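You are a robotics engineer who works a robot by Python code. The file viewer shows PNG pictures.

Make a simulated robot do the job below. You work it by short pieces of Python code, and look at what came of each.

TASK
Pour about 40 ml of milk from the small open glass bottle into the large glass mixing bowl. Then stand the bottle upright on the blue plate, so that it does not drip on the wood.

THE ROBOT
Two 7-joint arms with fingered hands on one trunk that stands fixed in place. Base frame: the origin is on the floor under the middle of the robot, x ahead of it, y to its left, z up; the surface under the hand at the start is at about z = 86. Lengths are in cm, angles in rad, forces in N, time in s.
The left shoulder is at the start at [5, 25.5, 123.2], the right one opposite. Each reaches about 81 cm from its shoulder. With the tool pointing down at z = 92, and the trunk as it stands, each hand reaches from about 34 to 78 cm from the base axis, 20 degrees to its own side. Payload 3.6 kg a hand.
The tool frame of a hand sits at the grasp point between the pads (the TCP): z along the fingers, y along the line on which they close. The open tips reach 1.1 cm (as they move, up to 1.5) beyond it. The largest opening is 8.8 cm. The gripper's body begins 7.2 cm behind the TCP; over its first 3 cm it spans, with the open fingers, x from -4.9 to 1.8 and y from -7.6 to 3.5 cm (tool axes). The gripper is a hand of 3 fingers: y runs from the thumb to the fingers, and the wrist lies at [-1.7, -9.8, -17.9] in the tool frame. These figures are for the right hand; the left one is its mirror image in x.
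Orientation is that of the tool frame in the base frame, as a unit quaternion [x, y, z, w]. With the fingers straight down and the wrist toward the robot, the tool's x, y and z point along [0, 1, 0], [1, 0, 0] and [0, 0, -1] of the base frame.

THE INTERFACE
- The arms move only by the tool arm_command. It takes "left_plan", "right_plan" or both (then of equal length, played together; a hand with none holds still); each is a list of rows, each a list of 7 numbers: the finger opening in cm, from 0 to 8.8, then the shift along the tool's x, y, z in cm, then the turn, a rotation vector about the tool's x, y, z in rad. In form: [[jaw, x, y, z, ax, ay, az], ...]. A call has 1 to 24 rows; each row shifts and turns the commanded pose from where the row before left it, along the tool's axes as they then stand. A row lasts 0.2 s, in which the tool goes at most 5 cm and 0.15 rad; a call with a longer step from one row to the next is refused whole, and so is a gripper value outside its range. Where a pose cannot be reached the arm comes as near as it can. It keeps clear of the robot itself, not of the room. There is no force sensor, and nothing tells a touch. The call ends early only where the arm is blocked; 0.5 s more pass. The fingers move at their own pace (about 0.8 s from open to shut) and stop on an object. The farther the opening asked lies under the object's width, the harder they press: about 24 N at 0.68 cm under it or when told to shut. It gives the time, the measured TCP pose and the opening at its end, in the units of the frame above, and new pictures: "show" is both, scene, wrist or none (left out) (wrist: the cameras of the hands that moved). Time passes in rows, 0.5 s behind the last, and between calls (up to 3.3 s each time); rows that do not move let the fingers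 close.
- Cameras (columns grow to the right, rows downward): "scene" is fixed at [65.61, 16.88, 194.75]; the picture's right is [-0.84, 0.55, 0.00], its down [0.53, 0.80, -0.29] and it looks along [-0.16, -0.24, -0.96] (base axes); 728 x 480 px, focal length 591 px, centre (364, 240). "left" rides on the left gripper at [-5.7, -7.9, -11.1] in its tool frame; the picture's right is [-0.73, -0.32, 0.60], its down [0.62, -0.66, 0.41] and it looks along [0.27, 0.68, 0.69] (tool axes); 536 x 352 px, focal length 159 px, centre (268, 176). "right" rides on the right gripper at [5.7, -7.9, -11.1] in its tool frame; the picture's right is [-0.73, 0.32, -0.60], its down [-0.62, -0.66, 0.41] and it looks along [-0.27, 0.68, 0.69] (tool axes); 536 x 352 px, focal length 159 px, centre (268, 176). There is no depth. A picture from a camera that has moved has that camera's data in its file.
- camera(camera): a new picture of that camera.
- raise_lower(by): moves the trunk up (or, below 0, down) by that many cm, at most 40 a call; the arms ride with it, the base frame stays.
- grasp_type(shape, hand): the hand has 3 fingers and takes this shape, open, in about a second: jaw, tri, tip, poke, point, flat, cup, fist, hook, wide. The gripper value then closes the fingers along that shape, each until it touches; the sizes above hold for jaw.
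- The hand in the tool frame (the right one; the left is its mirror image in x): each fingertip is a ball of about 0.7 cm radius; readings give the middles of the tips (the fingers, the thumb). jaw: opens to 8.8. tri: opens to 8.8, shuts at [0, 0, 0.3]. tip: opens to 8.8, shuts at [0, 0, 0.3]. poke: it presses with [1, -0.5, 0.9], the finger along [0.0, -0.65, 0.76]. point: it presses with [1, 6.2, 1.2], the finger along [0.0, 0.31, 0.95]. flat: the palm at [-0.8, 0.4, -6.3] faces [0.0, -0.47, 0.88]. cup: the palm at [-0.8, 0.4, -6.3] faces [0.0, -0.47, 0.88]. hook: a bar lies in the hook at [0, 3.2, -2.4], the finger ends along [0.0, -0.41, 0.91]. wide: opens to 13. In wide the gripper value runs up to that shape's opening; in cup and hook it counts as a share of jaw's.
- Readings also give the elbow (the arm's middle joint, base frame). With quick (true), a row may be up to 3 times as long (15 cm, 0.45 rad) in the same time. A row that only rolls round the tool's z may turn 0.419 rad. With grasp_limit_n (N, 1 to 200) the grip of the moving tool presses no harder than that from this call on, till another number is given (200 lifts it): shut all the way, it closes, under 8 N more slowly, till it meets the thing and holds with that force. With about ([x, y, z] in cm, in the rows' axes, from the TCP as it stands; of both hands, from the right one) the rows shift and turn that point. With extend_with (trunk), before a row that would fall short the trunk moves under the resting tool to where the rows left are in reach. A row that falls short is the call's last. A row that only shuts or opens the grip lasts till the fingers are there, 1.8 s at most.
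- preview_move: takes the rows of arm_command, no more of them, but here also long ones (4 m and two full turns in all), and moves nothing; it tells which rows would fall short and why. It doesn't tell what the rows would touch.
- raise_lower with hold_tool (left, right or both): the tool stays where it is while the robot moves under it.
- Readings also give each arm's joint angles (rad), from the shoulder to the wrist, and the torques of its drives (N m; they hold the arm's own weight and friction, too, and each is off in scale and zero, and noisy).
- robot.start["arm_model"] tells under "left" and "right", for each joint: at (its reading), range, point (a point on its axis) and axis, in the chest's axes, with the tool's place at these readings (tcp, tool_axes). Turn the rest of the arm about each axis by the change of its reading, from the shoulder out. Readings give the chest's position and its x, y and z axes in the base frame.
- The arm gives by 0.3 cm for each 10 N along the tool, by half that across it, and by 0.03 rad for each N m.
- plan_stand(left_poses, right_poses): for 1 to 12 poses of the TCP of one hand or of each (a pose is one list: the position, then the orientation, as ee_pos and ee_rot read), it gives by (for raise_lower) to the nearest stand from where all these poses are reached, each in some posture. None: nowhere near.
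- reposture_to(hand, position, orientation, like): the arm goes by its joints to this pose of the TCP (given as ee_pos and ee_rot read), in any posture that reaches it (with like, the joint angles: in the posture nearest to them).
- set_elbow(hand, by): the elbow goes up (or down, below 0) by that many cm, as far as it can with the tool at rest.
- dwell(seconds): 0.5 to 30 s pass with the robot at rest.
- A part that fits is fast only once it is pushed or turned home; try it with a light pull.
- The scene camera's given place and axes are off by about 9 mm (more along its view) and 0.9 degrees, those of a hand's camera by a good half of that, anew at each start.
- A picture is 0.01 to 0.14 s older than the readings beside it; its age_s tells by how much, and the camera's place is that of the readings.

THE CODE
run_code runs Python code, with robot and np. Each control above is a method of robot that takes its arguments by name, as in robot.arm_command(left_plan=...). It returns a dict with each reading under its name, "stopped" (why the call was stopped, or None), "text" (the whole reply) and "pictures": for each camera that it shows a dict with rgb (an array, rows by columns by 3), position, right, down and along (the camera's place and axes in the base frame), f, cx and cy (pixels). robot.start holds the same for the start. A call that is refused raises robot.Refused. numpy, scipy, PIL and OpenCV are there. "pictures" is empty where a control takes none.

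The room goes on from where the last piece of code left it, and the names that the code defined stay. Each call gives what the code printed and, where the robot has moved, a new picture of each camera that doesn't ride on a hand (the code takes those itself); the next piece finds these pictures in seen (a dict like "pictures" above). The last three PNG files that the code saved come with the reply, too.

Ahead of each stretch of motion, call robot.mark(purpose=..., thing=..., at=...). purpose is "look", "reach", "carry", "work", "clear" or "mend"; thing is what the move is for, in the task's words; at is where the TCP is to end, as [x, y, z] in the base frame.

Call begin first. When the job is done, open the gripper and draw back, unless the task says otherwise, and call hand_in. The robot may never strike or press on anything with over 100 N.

Request:
begin()

```text
The code runs in /workdir/runs/start0.
time: 0.0
left_ee_pos: [48.52, 13.68, 126.62]
left_ee_rot: [0.707, 0.708, 0.0, -0.001]
left_width: 8.78
left_shape: jaw
left_fingertips: [[-0.98, 5.1, 0.26], [0.98, 5.08, 0.29], [-0.05, -5.07, 0.11]]
left_joint angles: [1.716, 0.478, -0.915, 1.843, 1.129, -2.016, 1.091]
left_joint torques: [13.3, -0.05, 4.96, -0.19, -0.39, 0.39, 0.05]
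left_elbow: [33.41, 37.88, 126.98]
right_ee_pos: [46.27, -27.42, 124.86]
right_ee_rot: [0.707, 0.707, 0.0, 0.0]
right_width: 8.75
right_shape: jaw
right_fingertips: [[1.01, 5.12, 0.28], [-1.04, 5.18, 0.2], [0.01, -5.12, 0.03]]
right_joint angles: [1.497, 0.827, -0.642, 2.019, 1.196, -2.014, 0.86]
right_joint torques: [12.61, 1.98, 6.35, 0.11, -0.47, 0.41, -0.08]
right_elbow: [27.45, -47.16, 122.31]
trunk travel left (down, up): [-37.5, 38.2]
chest position: [3.37, -0.09, 123.3]
chest axes: [[0.9968, -0.0002, -0.0804], [0.0002, 1.0, 0.0004], [0.0804, -0.0004, 0.9968]]
at 0 s; pictures: scene
```

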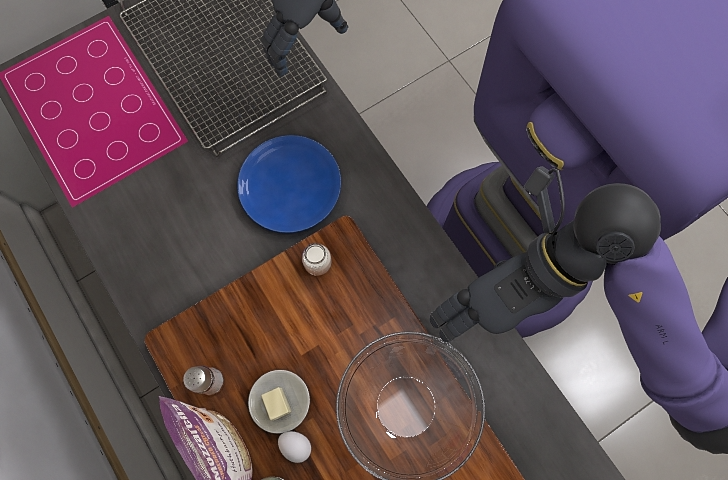

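```python
from PIL import Image
import json
print(robot.start.keys())
print(robot.start['text'] if 'text' in robot.start else '')
print(json.dumps(robot.start['arm_model'],default=lambda o:o.tolist()))
P={}
for c in ['scene','left','right']:
    r=robot.camera(camera=c)
    p=r['pictures'][c]; P[c]=p
    print(c,{k:v for k,v in p.items() if k!='rgb'})
    im=Image.fromarray(np.array(p['rgb']).astype(np.uint8))
    im.resize((im.width*2,im.height*2),Image.LANCZOS).save(f'{c}0.png')
```

```text
dict_keys(['stopped', 'text', 'time', 'left_ee_pos', 'left_ee_rot', 'left_width', 'left_shape', 'left_fingertips', 'left_joint angles', 'left_joint torques', 'left_elbow', 'right_ee_pos', 'right_ee_rot', 'right_width', 'right_shape', 'right_fingertips', 'right_joint angles', 'right_joint torques', 'right_elbow', 'trunk travel left (down, up)', 'chest position', 'chest axes', 'pictures', 'arm_model'])
time: 0.0
left_ee_pos: [48.52, 13.68, 126.62]
left_ee_rot: [0.707, 0.708, 0.0, -0.001]
left_width: 8.78
left_shape: jaw
left_fingertips: [[-0.98, 5.1, 0.26], [0.98, 5.08, 0.29], [-0.05, -5.07, 0.11]]
left_joint angles: [1.716, 0.478, -0.915, 1.843, 1.129, -2.016, 1.091]
left_joint torques: [13.3, -0.05, 4.96, -0.19, -0.39, 0.39, 0.05]
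left_elbow: [33.41, 37.88, 126.98]
right_ee_pos: [46.27, -27.42, 124.86]
right_ee_rot: [0.707, 0.707, 0.0, 0.0]
right_width: 8.75
right_shape: jaw
right_fingertips: [[1.01, 5.12, 0.28], [-1.04, 5.18, 0.2], [0.01, -5.12, 0.03]]
right_joint angles: [1.497, 0.827, -0.642, 2.019, 1.196, -2.014, 0.86]
right_joint torques: [12.61, 1.98, 6.35, 0.11, -0.47, 0.41, -0.08]
right_elbow: [27.45, -47.16, 122.31]
trunk travel left (down, up): [-37.5, 38.2]
chest position: [3.37, -0.09, 123.3]
chest axes: [[0.9968, -0.0002, -0.0804], [0.0002, 1.0, 0.0004], [0.0804, -0.0004, 0.9968]]
{"left": {"at": [1.71601, 0.47805, -0.91368, 1.84272, 1.12993, -2.01586, 1.09101], "range": [[-1.15192, 2.96706], [-0.40143, 2.56563], [-2.56563, 2.56563], [0.03491, 2.51327], [-2.86234, 2.86234], [-2.00713, 2.00713], [-3.00197, 3.00197]], "point": [[1.6, 18.71, 0.06], [1.6, 25.51, 0.05], [9.82, 29.82, 1.28], [29.78, 37.82, 6.06], [32.68, 31.18, 12.47], [33.16, 15.5, 24.19], [36.82, 15.5, 20.09]], "axis": [[0.0, -1.0, 0.0004], [-0.1479, 0.0004, 0.989], [-0.8782, -0.46, -0.1312], [0.395, -0.5426, -0.7413], [-0.0242, 0.8005, -0.5988], [-0.662, -0.4617, -0.5905], [-0.6657, 0.0002, 0.7462]], "slides": [false, false, false, false, false, false, false], "tcp": [44.38, 13.82, 7.17], "tool_axes": [[0.0, 1.0, -0.0003], [0.9966, 0.0, 0.0826], [0.0826, -0.0003, -0.9966]]}, "right": {"at": [1.49784, 0.82746, -0.64263, 2.02004, 1.1952, -2.01463, 0.86062], "range": [[-1.15192, 2.96706], [-0.40143, 2.56563], [-2.56563, 2.56563], [0.03491, 2.51327], [-2.86234, 2.86234], [-2.00713, 2.00713], [-3.00197, 3.00197]], "point": [[1.59, -18.61, 0.07], [1.59, -25.41, 0.07], [7.91, -32.3, -0.37], [24.1, -47.2, 0.85], [27.92, -42.3, 8.26], [30.93, -28.88, 22.2], [34.59, -28.88, 18.09]], "axis": [[0.0, -1.0, 0.0004], [-0.0697, -0.0004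, -0.9976], [0.6751, -0.7362, -0.0469], [-0.5461, -0.5415, 0.6392], [0.1536, 0.6854, 0.7118], [0.5658, -0.6515, 0.5053], [0.6657, -0.0006, -0.7462]], "slides": [false, false, false, false, false, false, false], "tcp": [42.15, -27.22, 5.17], "tool_axes": [[0.0, 1.0, -0.0008], [0.9966, 0.0, 0.0825], [0.0825, -0.0008, -0.9966]]}}
scene {'position': array([ 65.61,  16.88, 194.75]), 'right': array([-0.8351,  0.5501,  0.    ]), 'down': array([ 0.5272,  0.8004, -0.2854]), 'along': array([-0.157 , -0.2383, -0.9584]), 'f': 590.9, 'cx': 364.0, 'cy': 240.0, 'age_s': 0.027}
left {'position': array([ 40.75,   7.99, 137.78]), 'right': array([-0.319 , -0.7348, -0.5986]), 'down': array([-0.6661,  0.6231, -0.41  ]), 'along': array([ 0.6742,  0.2679, -0.6882]), 'f': 159.3, 'cx': 268.0, 'cy': 176.0, 'age_s': 0.02}
right {'position': array([ 38.38, -21.62, 135.86]), 'right': array([ 0.3211, -0.7342,  0.5983]), 'down': array([-0.6653, -0.6244, -0.4092]), 'along': array([ 0.6739, -0.2667, -0.6889]), 'f': 159.3, 'cx': 268.0, 'cy': 176.0, 'age_s': 0.046}
at 0 s; pictures: scene0.png, left0.png, right0.png
```

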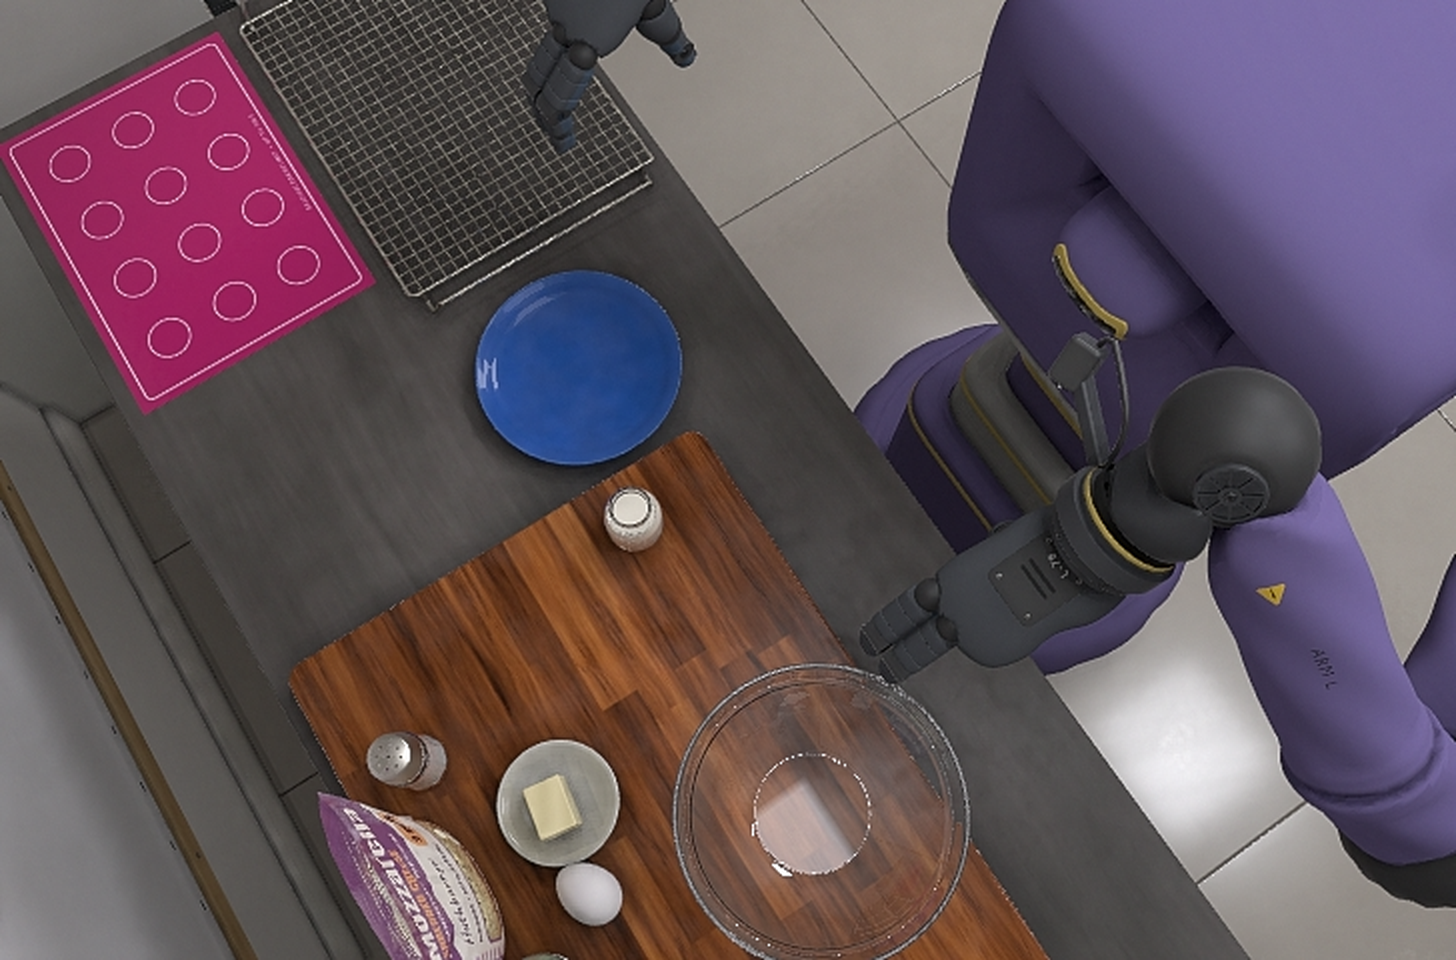

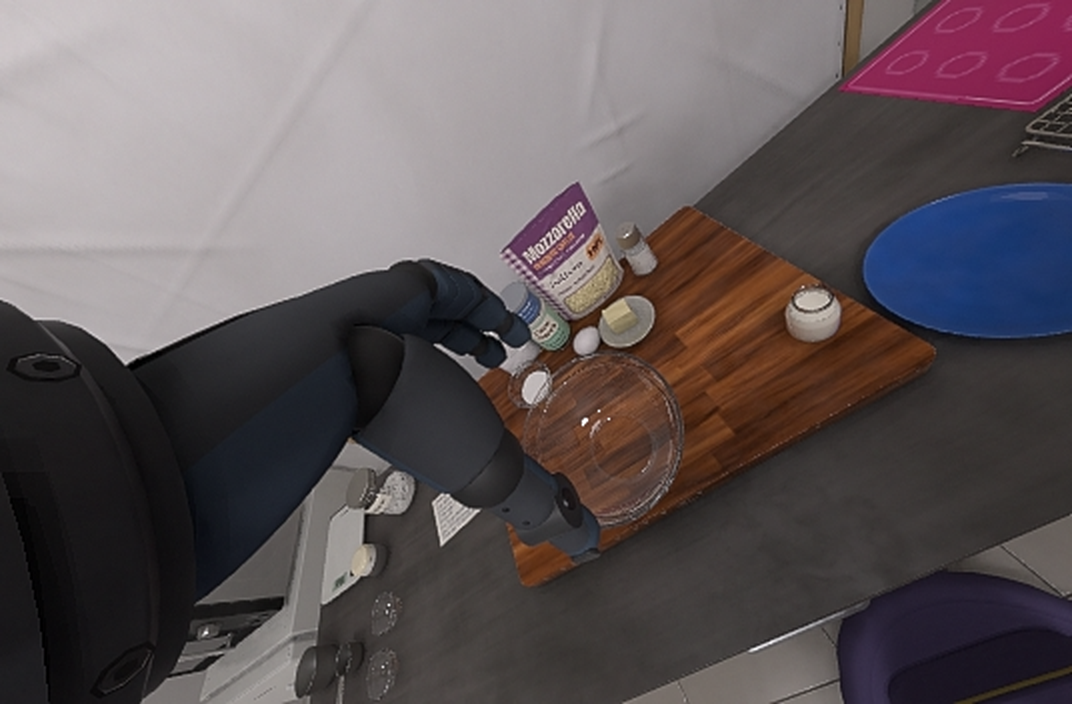

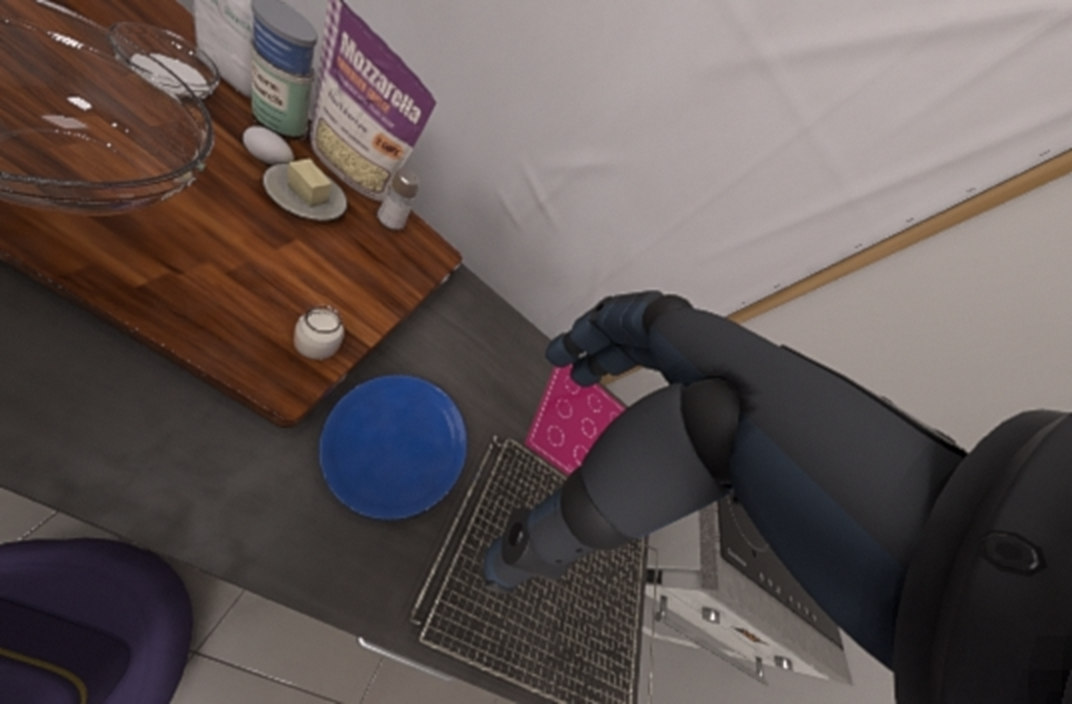

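```python
def crop(p,u,v,h,name,s=None,w=None):
    im=Image.fromarray(np.array(p['rgb']).astype(np.uint8))
    w=w or h
    s=s or max(1,int(500/h))
    im.crop((u-w,v-h,u+w,v+h)).resize((2*w*s,2*h*s),Image.BICUBIC).save(name)
    print(name,'origin',u-w,v-h,'scale',s)
crop(P['scene'],316,260,25,'a.png')
crop(P['left'],406,157,25,'b.png')
crop(P['right'],160,166,25,'c.png')
```

```text
a.png origin 291 235 scale 20
b.png origin 381 132 scale 20
c.png origin 135 141 scale 20
at 0 s; pictures: a.png, b.png, c.png
```

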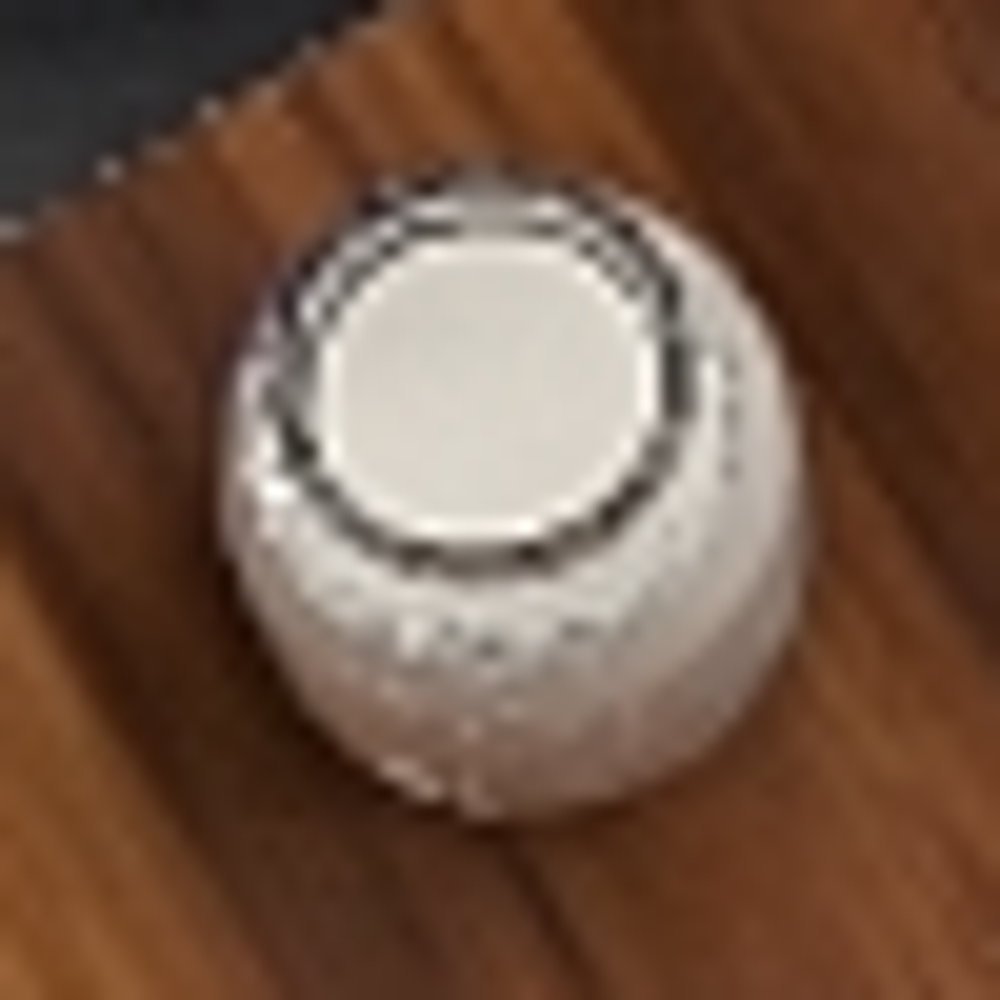

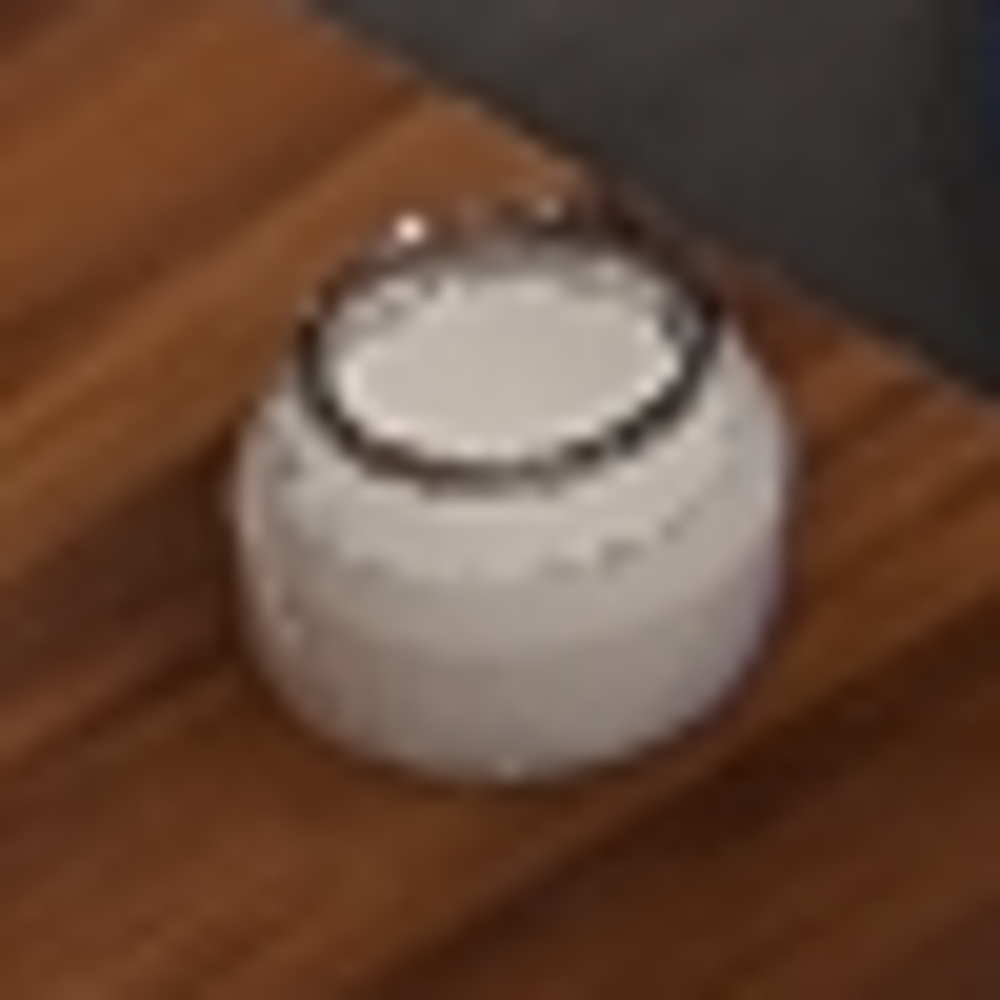

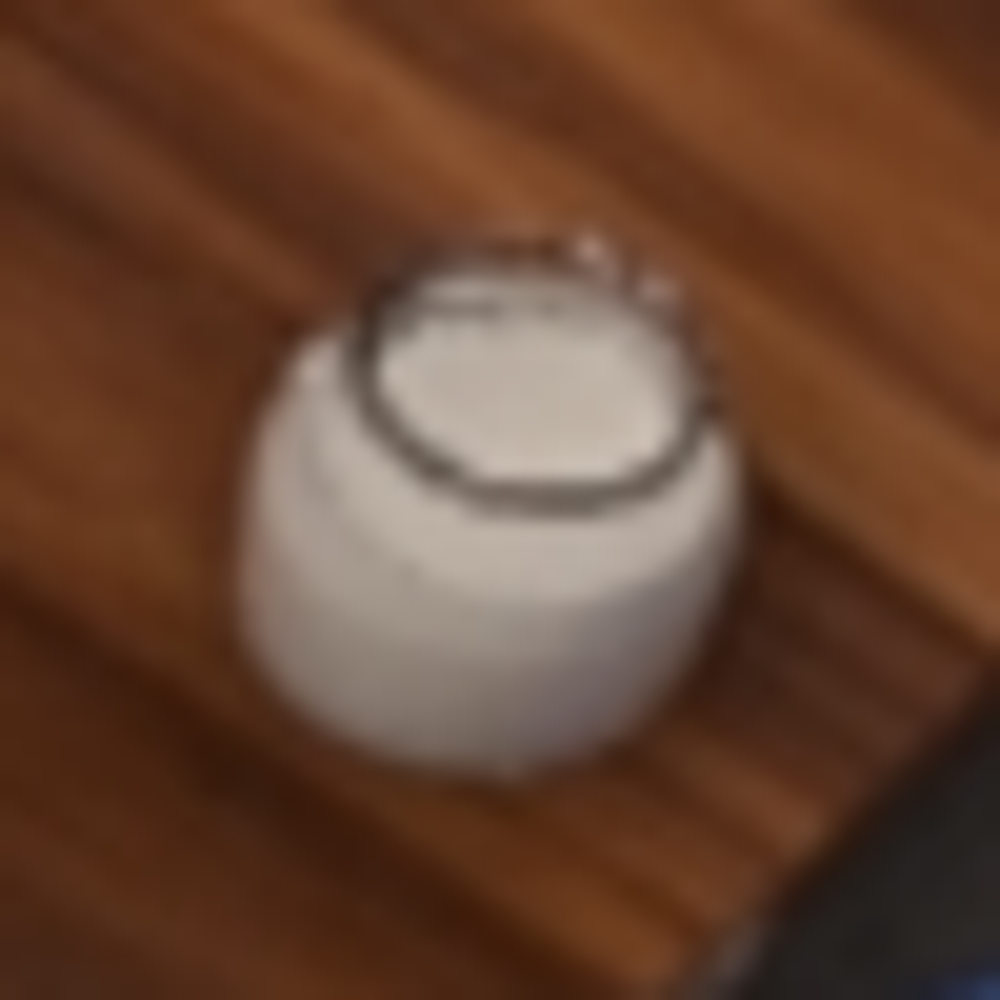

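```python
def ray(p,u,v):
    d=np.array(p['along'])+np.array(p['right'])*(u-p['cx'])/p['f']+np.array(p['down'])*(v-p['cy'])/p['f']
    return np.array(p['position'],float),d/np.linalg.norm(d)
def onz(p,u,v,z):
    o,d=ray(p,u,v); return o+d*(z-o[2])/d[2]
def proj(p,X):
    X=np.atleast_2d(X)-p['position']
    z=X@p['along']
    return np.stack([p['cx']+p['f']*(X@p['right'])/z,p['cy']+p['f']*(X@p['down'])/z],-1)
def tri(obs):
    A=np.zeros((3,3));b=np.zeros(3)
    for p,u,v in obs:
        o,d=ray(p,u,v);M=np.eye(3)-np.outer(d,d);A+=M;b+=M@o
    X=np.linalg.solve(A,b)
    return X.round(2),[ (proj(p,X)[0]-[u,v]).round(1) for p,u,v in obs]
S,L,Rr=P['scene'],P['left'],P['right']
m=[(S,291+482/20,235+375/20),(L,381+510/20,132+345/20),(Rr,135+535/20,141+375/20)]
print('mouth',tri(m),tri(m[1:]))
print('board corner near right',tri([(S,348,215.5),(L,468.5,176.5),(Rr,145,214)]))
print('board corner far right',tri([(S,144,337),(L,345,102.5),(Rr,231.5,128.5)]))
print('butter',tri([(S,275,403),(L,309,155),(Rr,155,87)]))
print('egg',tri([(S,294.5,447),(L,293,170),(Rr,134,72.5)]))
print('mat corner',tri([(S,73,207),(L,420,45)]))
print('plate',tri([(S,289.5,183.5),(Rr,196.5,223.5)]))
crop(S,410,405,80,'a.png',s=6)
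crop(L,305,220,55,'b.png',s=9)
crop(Rr,60,60,60,'c.png',s=8)
```

```text
mouth (array([ 58.62, -10.11,  95.95]), [array([-3.2,  3.1]), array([6. , 0.1]), array([-1.9, -1.8])]) (array([ 59.86, -10.15,  94.07]), [array([1.1, 1.2]), array([ 1.2, -1. ])])
board corner near right (array([ 48.93, -15.28,  87.95]), [array([-3.7,  3.2]), array([9.8, 1.8]), array([-1.1, -2.2])])
board corner far right (array([ 91.08, -15.51,  89.48]), [array([-0.8,  2.1]), array([ 1.8, -0.7]), array([-0.5, -0.6])])
butter (array([77.06,  7.27, 94.58]), [array([-2. ,  1.9]), array([2.7, 0.6]), array([-1. , -2.5])])
egg (array([78.22, 14.86, 92.34]), [array([-1.7,  2.5]), array([2.8, 0.4]), array([-1.4, -3. ])])
mat corner (array([ 91.83, -45.87,  86.34]), [array([0.5, 4.9]), array([ 3.5, -2.7])])
plate (array([ 53.63, -27.45,  86.75]), [array([1.2, 0.6]), array([ 1. , -0.1])])
a.png origin 330 325 scale 6
b.png origin 250 165 scale 9
c.png origin 0 0 scale 8
at 0 s; pictures: a.png, b.png, c.png
```

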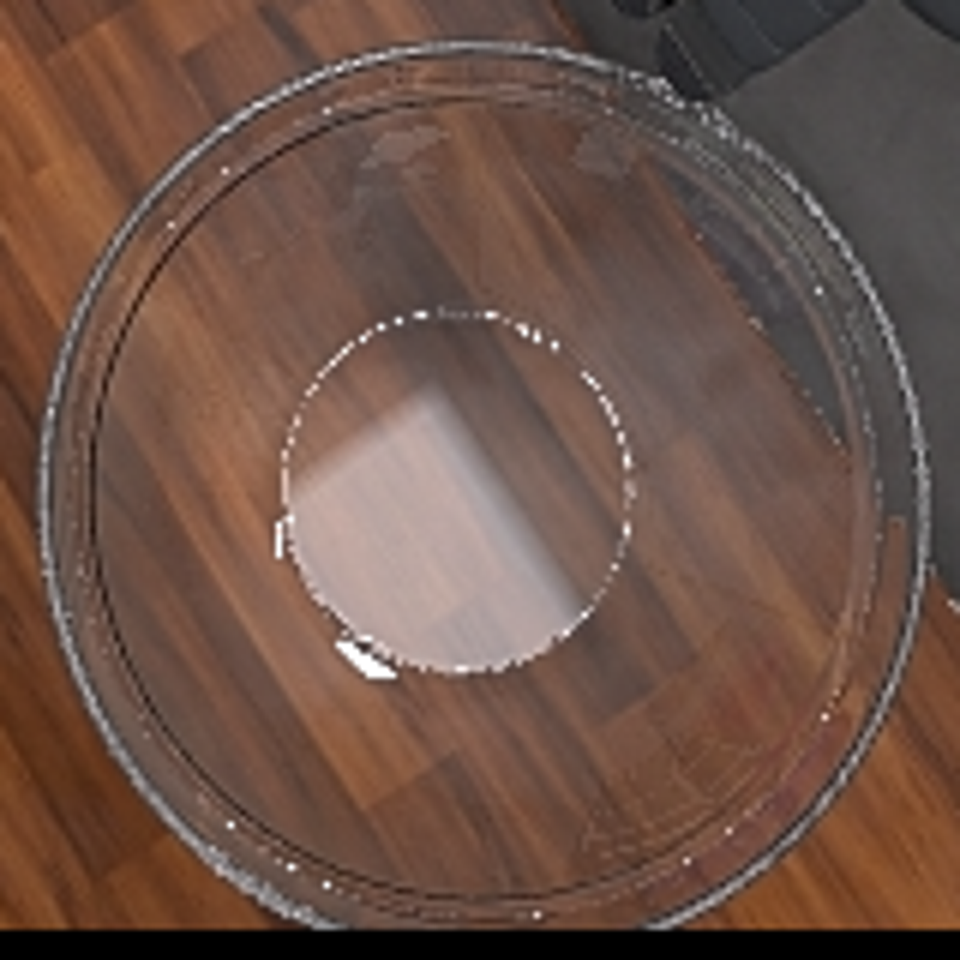

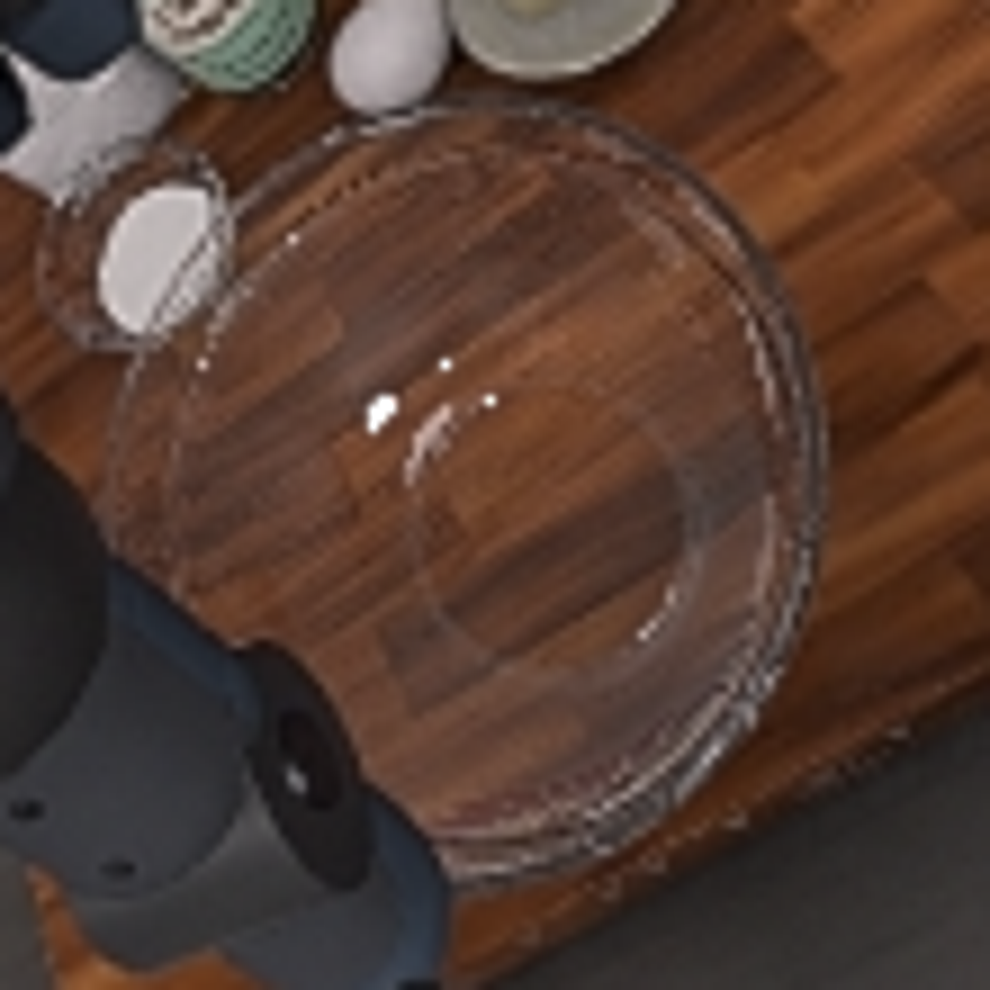

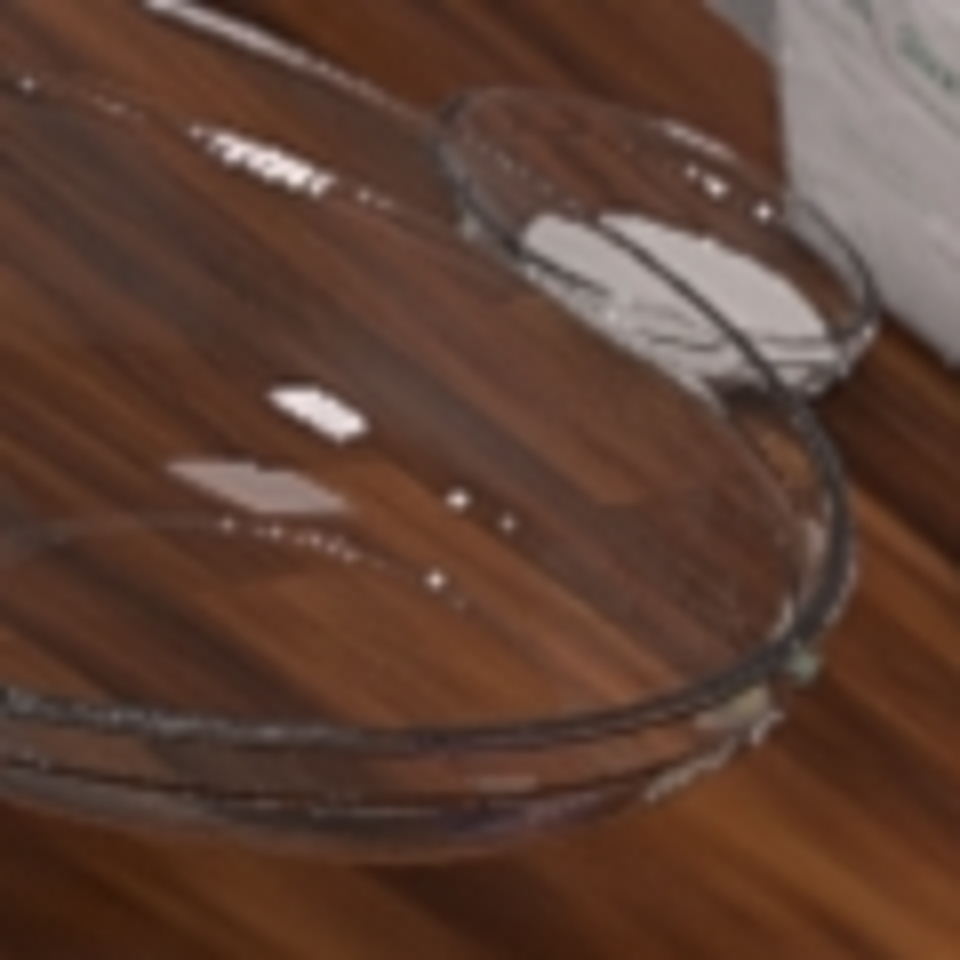

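```python
import cv2
def ortho(p,z,x0=35,x1=100,y0=-50,y1=45,res=0.1):
    xs=np.arange(x1,x0,-res); ys=np.arange(y1,y0,-res)
    X,Y=np.meshgrid(xs,ys,indexing='ij')
    pts=np.stack([X.ravel(),Y.ravel(),np.full(X.size,z)],-1)
    uv=proj(p,pts).astype(np.float32)-0.5
    dep=(pts-p['position'])@p['along']
    uv[dep<=0]=-10
    return cv2.remap(np.array(p['rgb']).astype(np.uint8),uv[:,0].reshape(X.shape),uv[:,1].reshape(X.shape),cv2.INTER_CUBIC)
for n,p in zip('abc',[S,L,Rr]):
    Image.fromarray(ortho(p,88)).save(n+'.png')
```

```text
at 0 s; pictures: a.png, b.png, c.png
```

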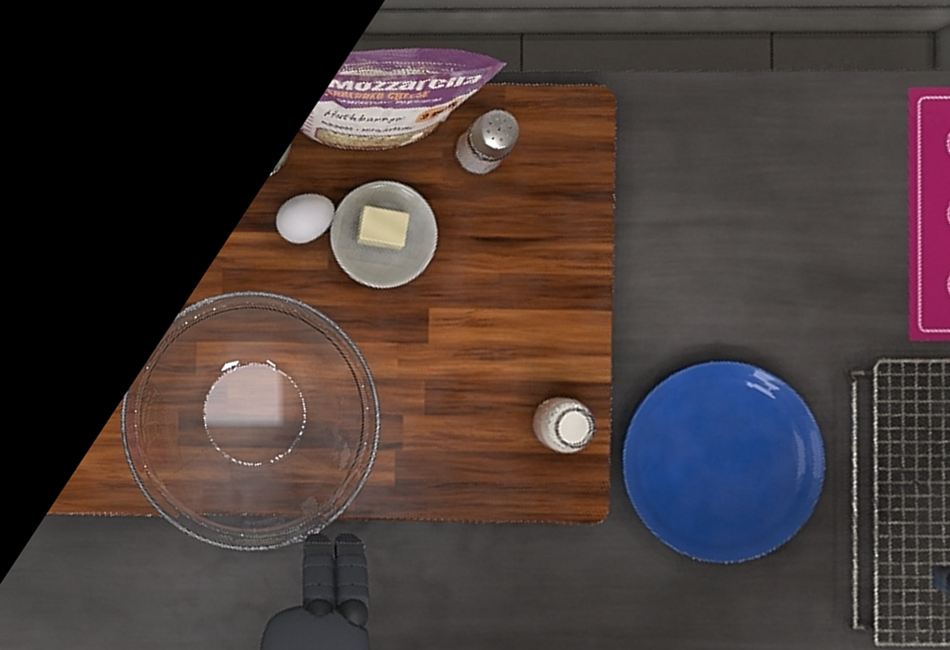

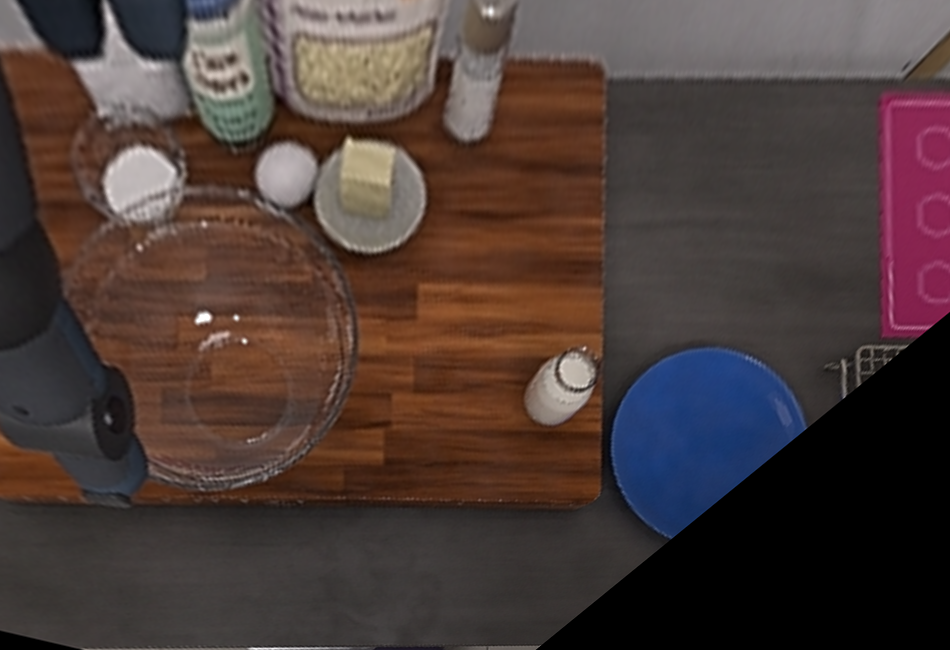

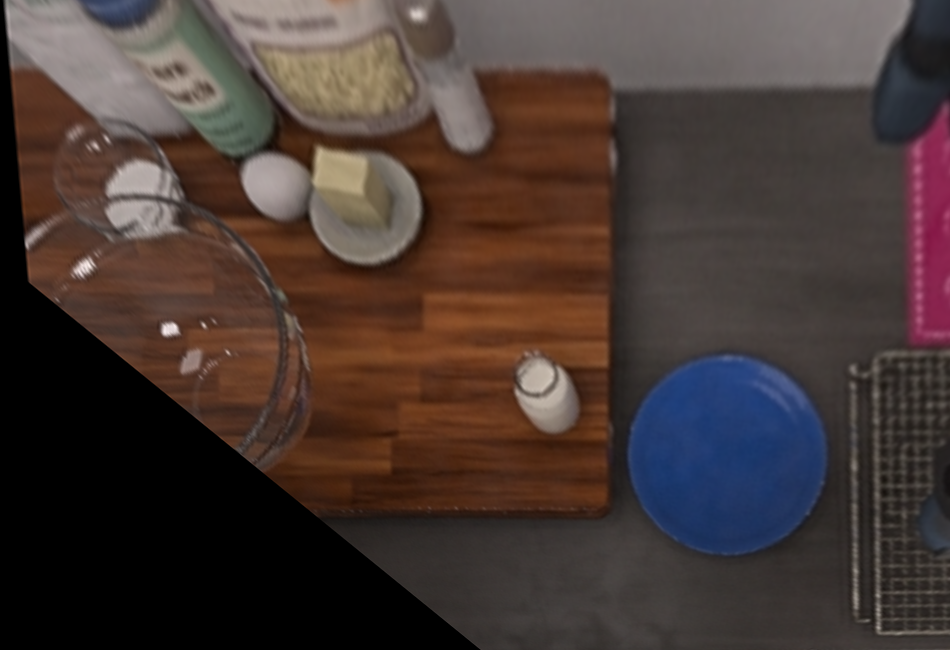

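```python
from scipy.spatial.transform import Rotation as Rot
from scipy.optimize import least_squares
Z0=89.0
def g2w(r,c,z=Z0): return np.array([100-0.1*r,45-0.1*c,z])
O=[ortho(p,Z0) for p in (S,L,Rr)]
def prep(o):
    g=cv2.cvtColor(o,cv2.COLOR_RGB2GRAY).astype(np.float32)
    g=np.log(g+10)
    return cv2.GaussianBlur(g,(0,0),2.0)-cv2.GaussianBlur(g,(0,0),14)
G=[prep(o) for o in O]
def match(a,b,r,c,h=28,s=35):
    T=a[r-h:r+h+1,c-h:c+h+1]; I=b[r-h-s:r+h+s+1,c-h-s:c+h+s+1]
    m=cv2.matchTemplate(I,T,cv2.TM_CCOEFF_NORMED)
    _,mx,_,(x,y)=cv2.minMaxLoc(m)
    if not(0<x<m.shape[1]-1 and 0<y<m.shape[0]-1): return None
    dx=0.5*(m[y,x-1]-m[y,x+1])/(m[y,x-1]-2*mx+m[y,x+1]); dy=0.5*(m[y-1,x]-m[y+1,x])/(m[y-1,x]-2*mx+m[y+1,x])
    cx=-(m[y,x-1]-2*mx+m[y,x+1]);cy=-(m[y-1,x]-2*mx+m[y+1,x])
    return y-s+dy,x-s+dx,mx,cx,cy
for (r,c) in [(310,430),(350,425),(385,425),(415,410),(450,400),(480,395),(490,440),(480,500),(300,500),(260,480),(210,500),(240,560),(180,570),(130,570),(330,560),(500,590),(100,595),(300,600)]:
    a=match(G[0],G[1],r,c);b=match(G[0],G[2],r,c)
    print(r,c,None if a is None else np.round(a,3),None if b is None else np.round(b,3))
Image.fromarray(np.hstack([o[40:560,330:680] for o in O])).resize((2100,1040),Image.BICUBIC).save('a.png')
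```

```text
310 430 [-1.8187e+01 -1.0838e+01  9.2000e-01  1.4000e-02  3.4000e-02] [-7.199  0.954  0.864  0.012  0.026]
350 425 [-1.8195e+01 -1.0852e+01  9.9100e-01  1.3000e-02  4.7000e-02] [-7.379  1.166  0.979  0.01   0.036]
385 425 [-1.7942e+01 -1.0415e+01  9.9000e-01  7.0000e-03  4.5000e-02] [-7.508e+00  2.078e+00  9.690e-01  5.000e-03  3.500e-02]
415 410 [-1.7799e+01 -1.0548e+01  9.7100e-01  1.5000e-02  7.0000e-02] [-7.582  2.179  0.952  0.012  0.058]
450 400 [-1.7252e+01 -1.0491e+01  8.2200e-01  1.4000e-02  5.3000e-02] [-7.295  2.882  0.832  0.014  0.046]
480 395 [-1.6939e+01 -1.0429e+01  9.1100e-01  1.2000e-02  3.8000e-02] [-7.057  2.927  0.915  0.012  0.039]
490 440 [-1.6926e+01 -9.6940e+00  9.0400e-01  5.0000e-03  6.0000e-02] [-7.589e+00  3.994e+00  8.860e-01  4.000e-03  5.300e-02]
480 500 [-1.7612e+01 -1.0648e+01  9.7800e-01  2.0000e-03  7.5000e-02] [-8.437e+00  2.446e+00  9.750e-01  2.000e-03  6.200e-02]
300 500 [-1.8429e+01 -1.0295e+01  9.7800e-01  1.0000e-03  6.3000e-02] [-8.194e+00  4.200e-01  9.730e-01  1.000e-03  5.600e-02]
260 480 [-1.8538e+01 -1.2427e+01  9.6200e-01  2.0000e-03  5.3000e-02] [-7.433e+00  1.858e+00  9.420e-01  1.000e-03  4.600e-02]
210 500 [-1.8911e+01 -1.0868e+01  9.6200e-01  2.0000e-03  7.9000e-02] [-8.271e+00  1.010e-01  9.320e-01  2.000e-03  7.400e-02]
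240 560 [-1.8642e+01 -1.1037e+01  9.5100e-01  4.0000e-03  7.8000e-02] [-8.731e+00  1.300e-02  9.180e-01  3.000e-03  6.400e-02]
180 570 [-1.8604e+01 -1.1178e+01  9.7600e-01  1.0000e-03  4.4000e-02] [-8.763e+00 -1.535e+00  9.640e-01  1.000e-03  3.700e-02]
130 570 [-1.8137e+01 -1.2243e+01  9.2000e-01  1.0000e-03  3.5000e-02] [-7.454e+00 -1.488e+00  8.800e-01  1.000e-03  2.900e-02]
330 560 [-1.8229e+01 -9.1810e+00  9.5300e-01  1.0000e-03  5.4000e-02] [-9.022e+00  2.637e+00  9.300e-01  1.000e-03  4.600e-02]
500 590 [-1.7093e+01 -1.2147e+01  8.1500e-01  2.2000e-02  1.6000e-02] [-8.919  2.412  0.763  0.011  0.014]
100 595 [-2.146e+00 -6.236e+00  3.950e-01  1.000e-03  1.000e-02] [7.697e+00 6.681e+00 4.180e-01 5.000e-03 1.200e-02]
300 600 [-1.8069e+01 -1.0427e+01  9.3300e-01  7.0000e-03  3.9000e-02] [-9.006  2.587  0.78   0.011  0.022]
at 0 s; pictures: none, as the robot has not moved
```

```python
st=robot.start
def pose(r,h): return np.array(r[h+'_ee_pos'],float),Rot.from_quat(r[h+'_ee_rot'])
from PIL import ImageDraw
def cropm(p,u,v,h,name,pts=[],s=None,w=None,circ=[]):
    im=Image.fromarray(np.array(p['rgb']).astype(np.uint8))
    w=w or h
    s=s or max(1,int(450/max(h,w)))
    im=im.crop((u-w,v-h,u+w,v+h)).resize((2*w*s,2*h*s),Image.BICUBIC)
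    im=Image.fromarray((255*(np.array(im)/255.)**0.7).astype(np.uint8))
    d=ImageDraw.Draw(im)
    for q in pts:
        x,y=(q[0]-u+w)*s,(q[1]-v+h)*s
        d.ellipse((x-1,y-1,x+1,y+1),fill=(255,0,0))
    for q,r in circ:
        x,y=(q[0]-u+w)*s,(q[1]-v+h)*s
        d.ellipse((x-r*s,y-r*s,x+r*s,y+r*s),outline=(0,255,0))
    if name: im.save(name); print(name,'origin',u-w,v-h,'scale',s)
    return im
def tips(r,h,p):
    t,R=pose(r,h);X=t+R.apply(r[h+'_fingertips'])
    return [(proj(p,x)[0],0.7*p['f']/((x-p['position'])@p['along'])) for x in X]
a=cropm(S,305,45,45,None,circ=tips(st,'right',S),s=8,w=55)
b=cropm(S,460,320,45,None,circ=tips(st,'left',S),s=8,w=55)
Image.fromarray(np.hstack([np.array(a),np.array(b)])).save('a.png')
cropm(L,265,215,80,'b.png',circ=tips(st,'left',L),s=6)
cropm(Rr,275,225,80,'c.png',circ=tips(st,'right',Rr),s=6)
```

```text
b.png origin 185 135 scale 6
c.png origin 195 145 scale 6
at 0 s; pictures: a.png, b.png, c.png
```

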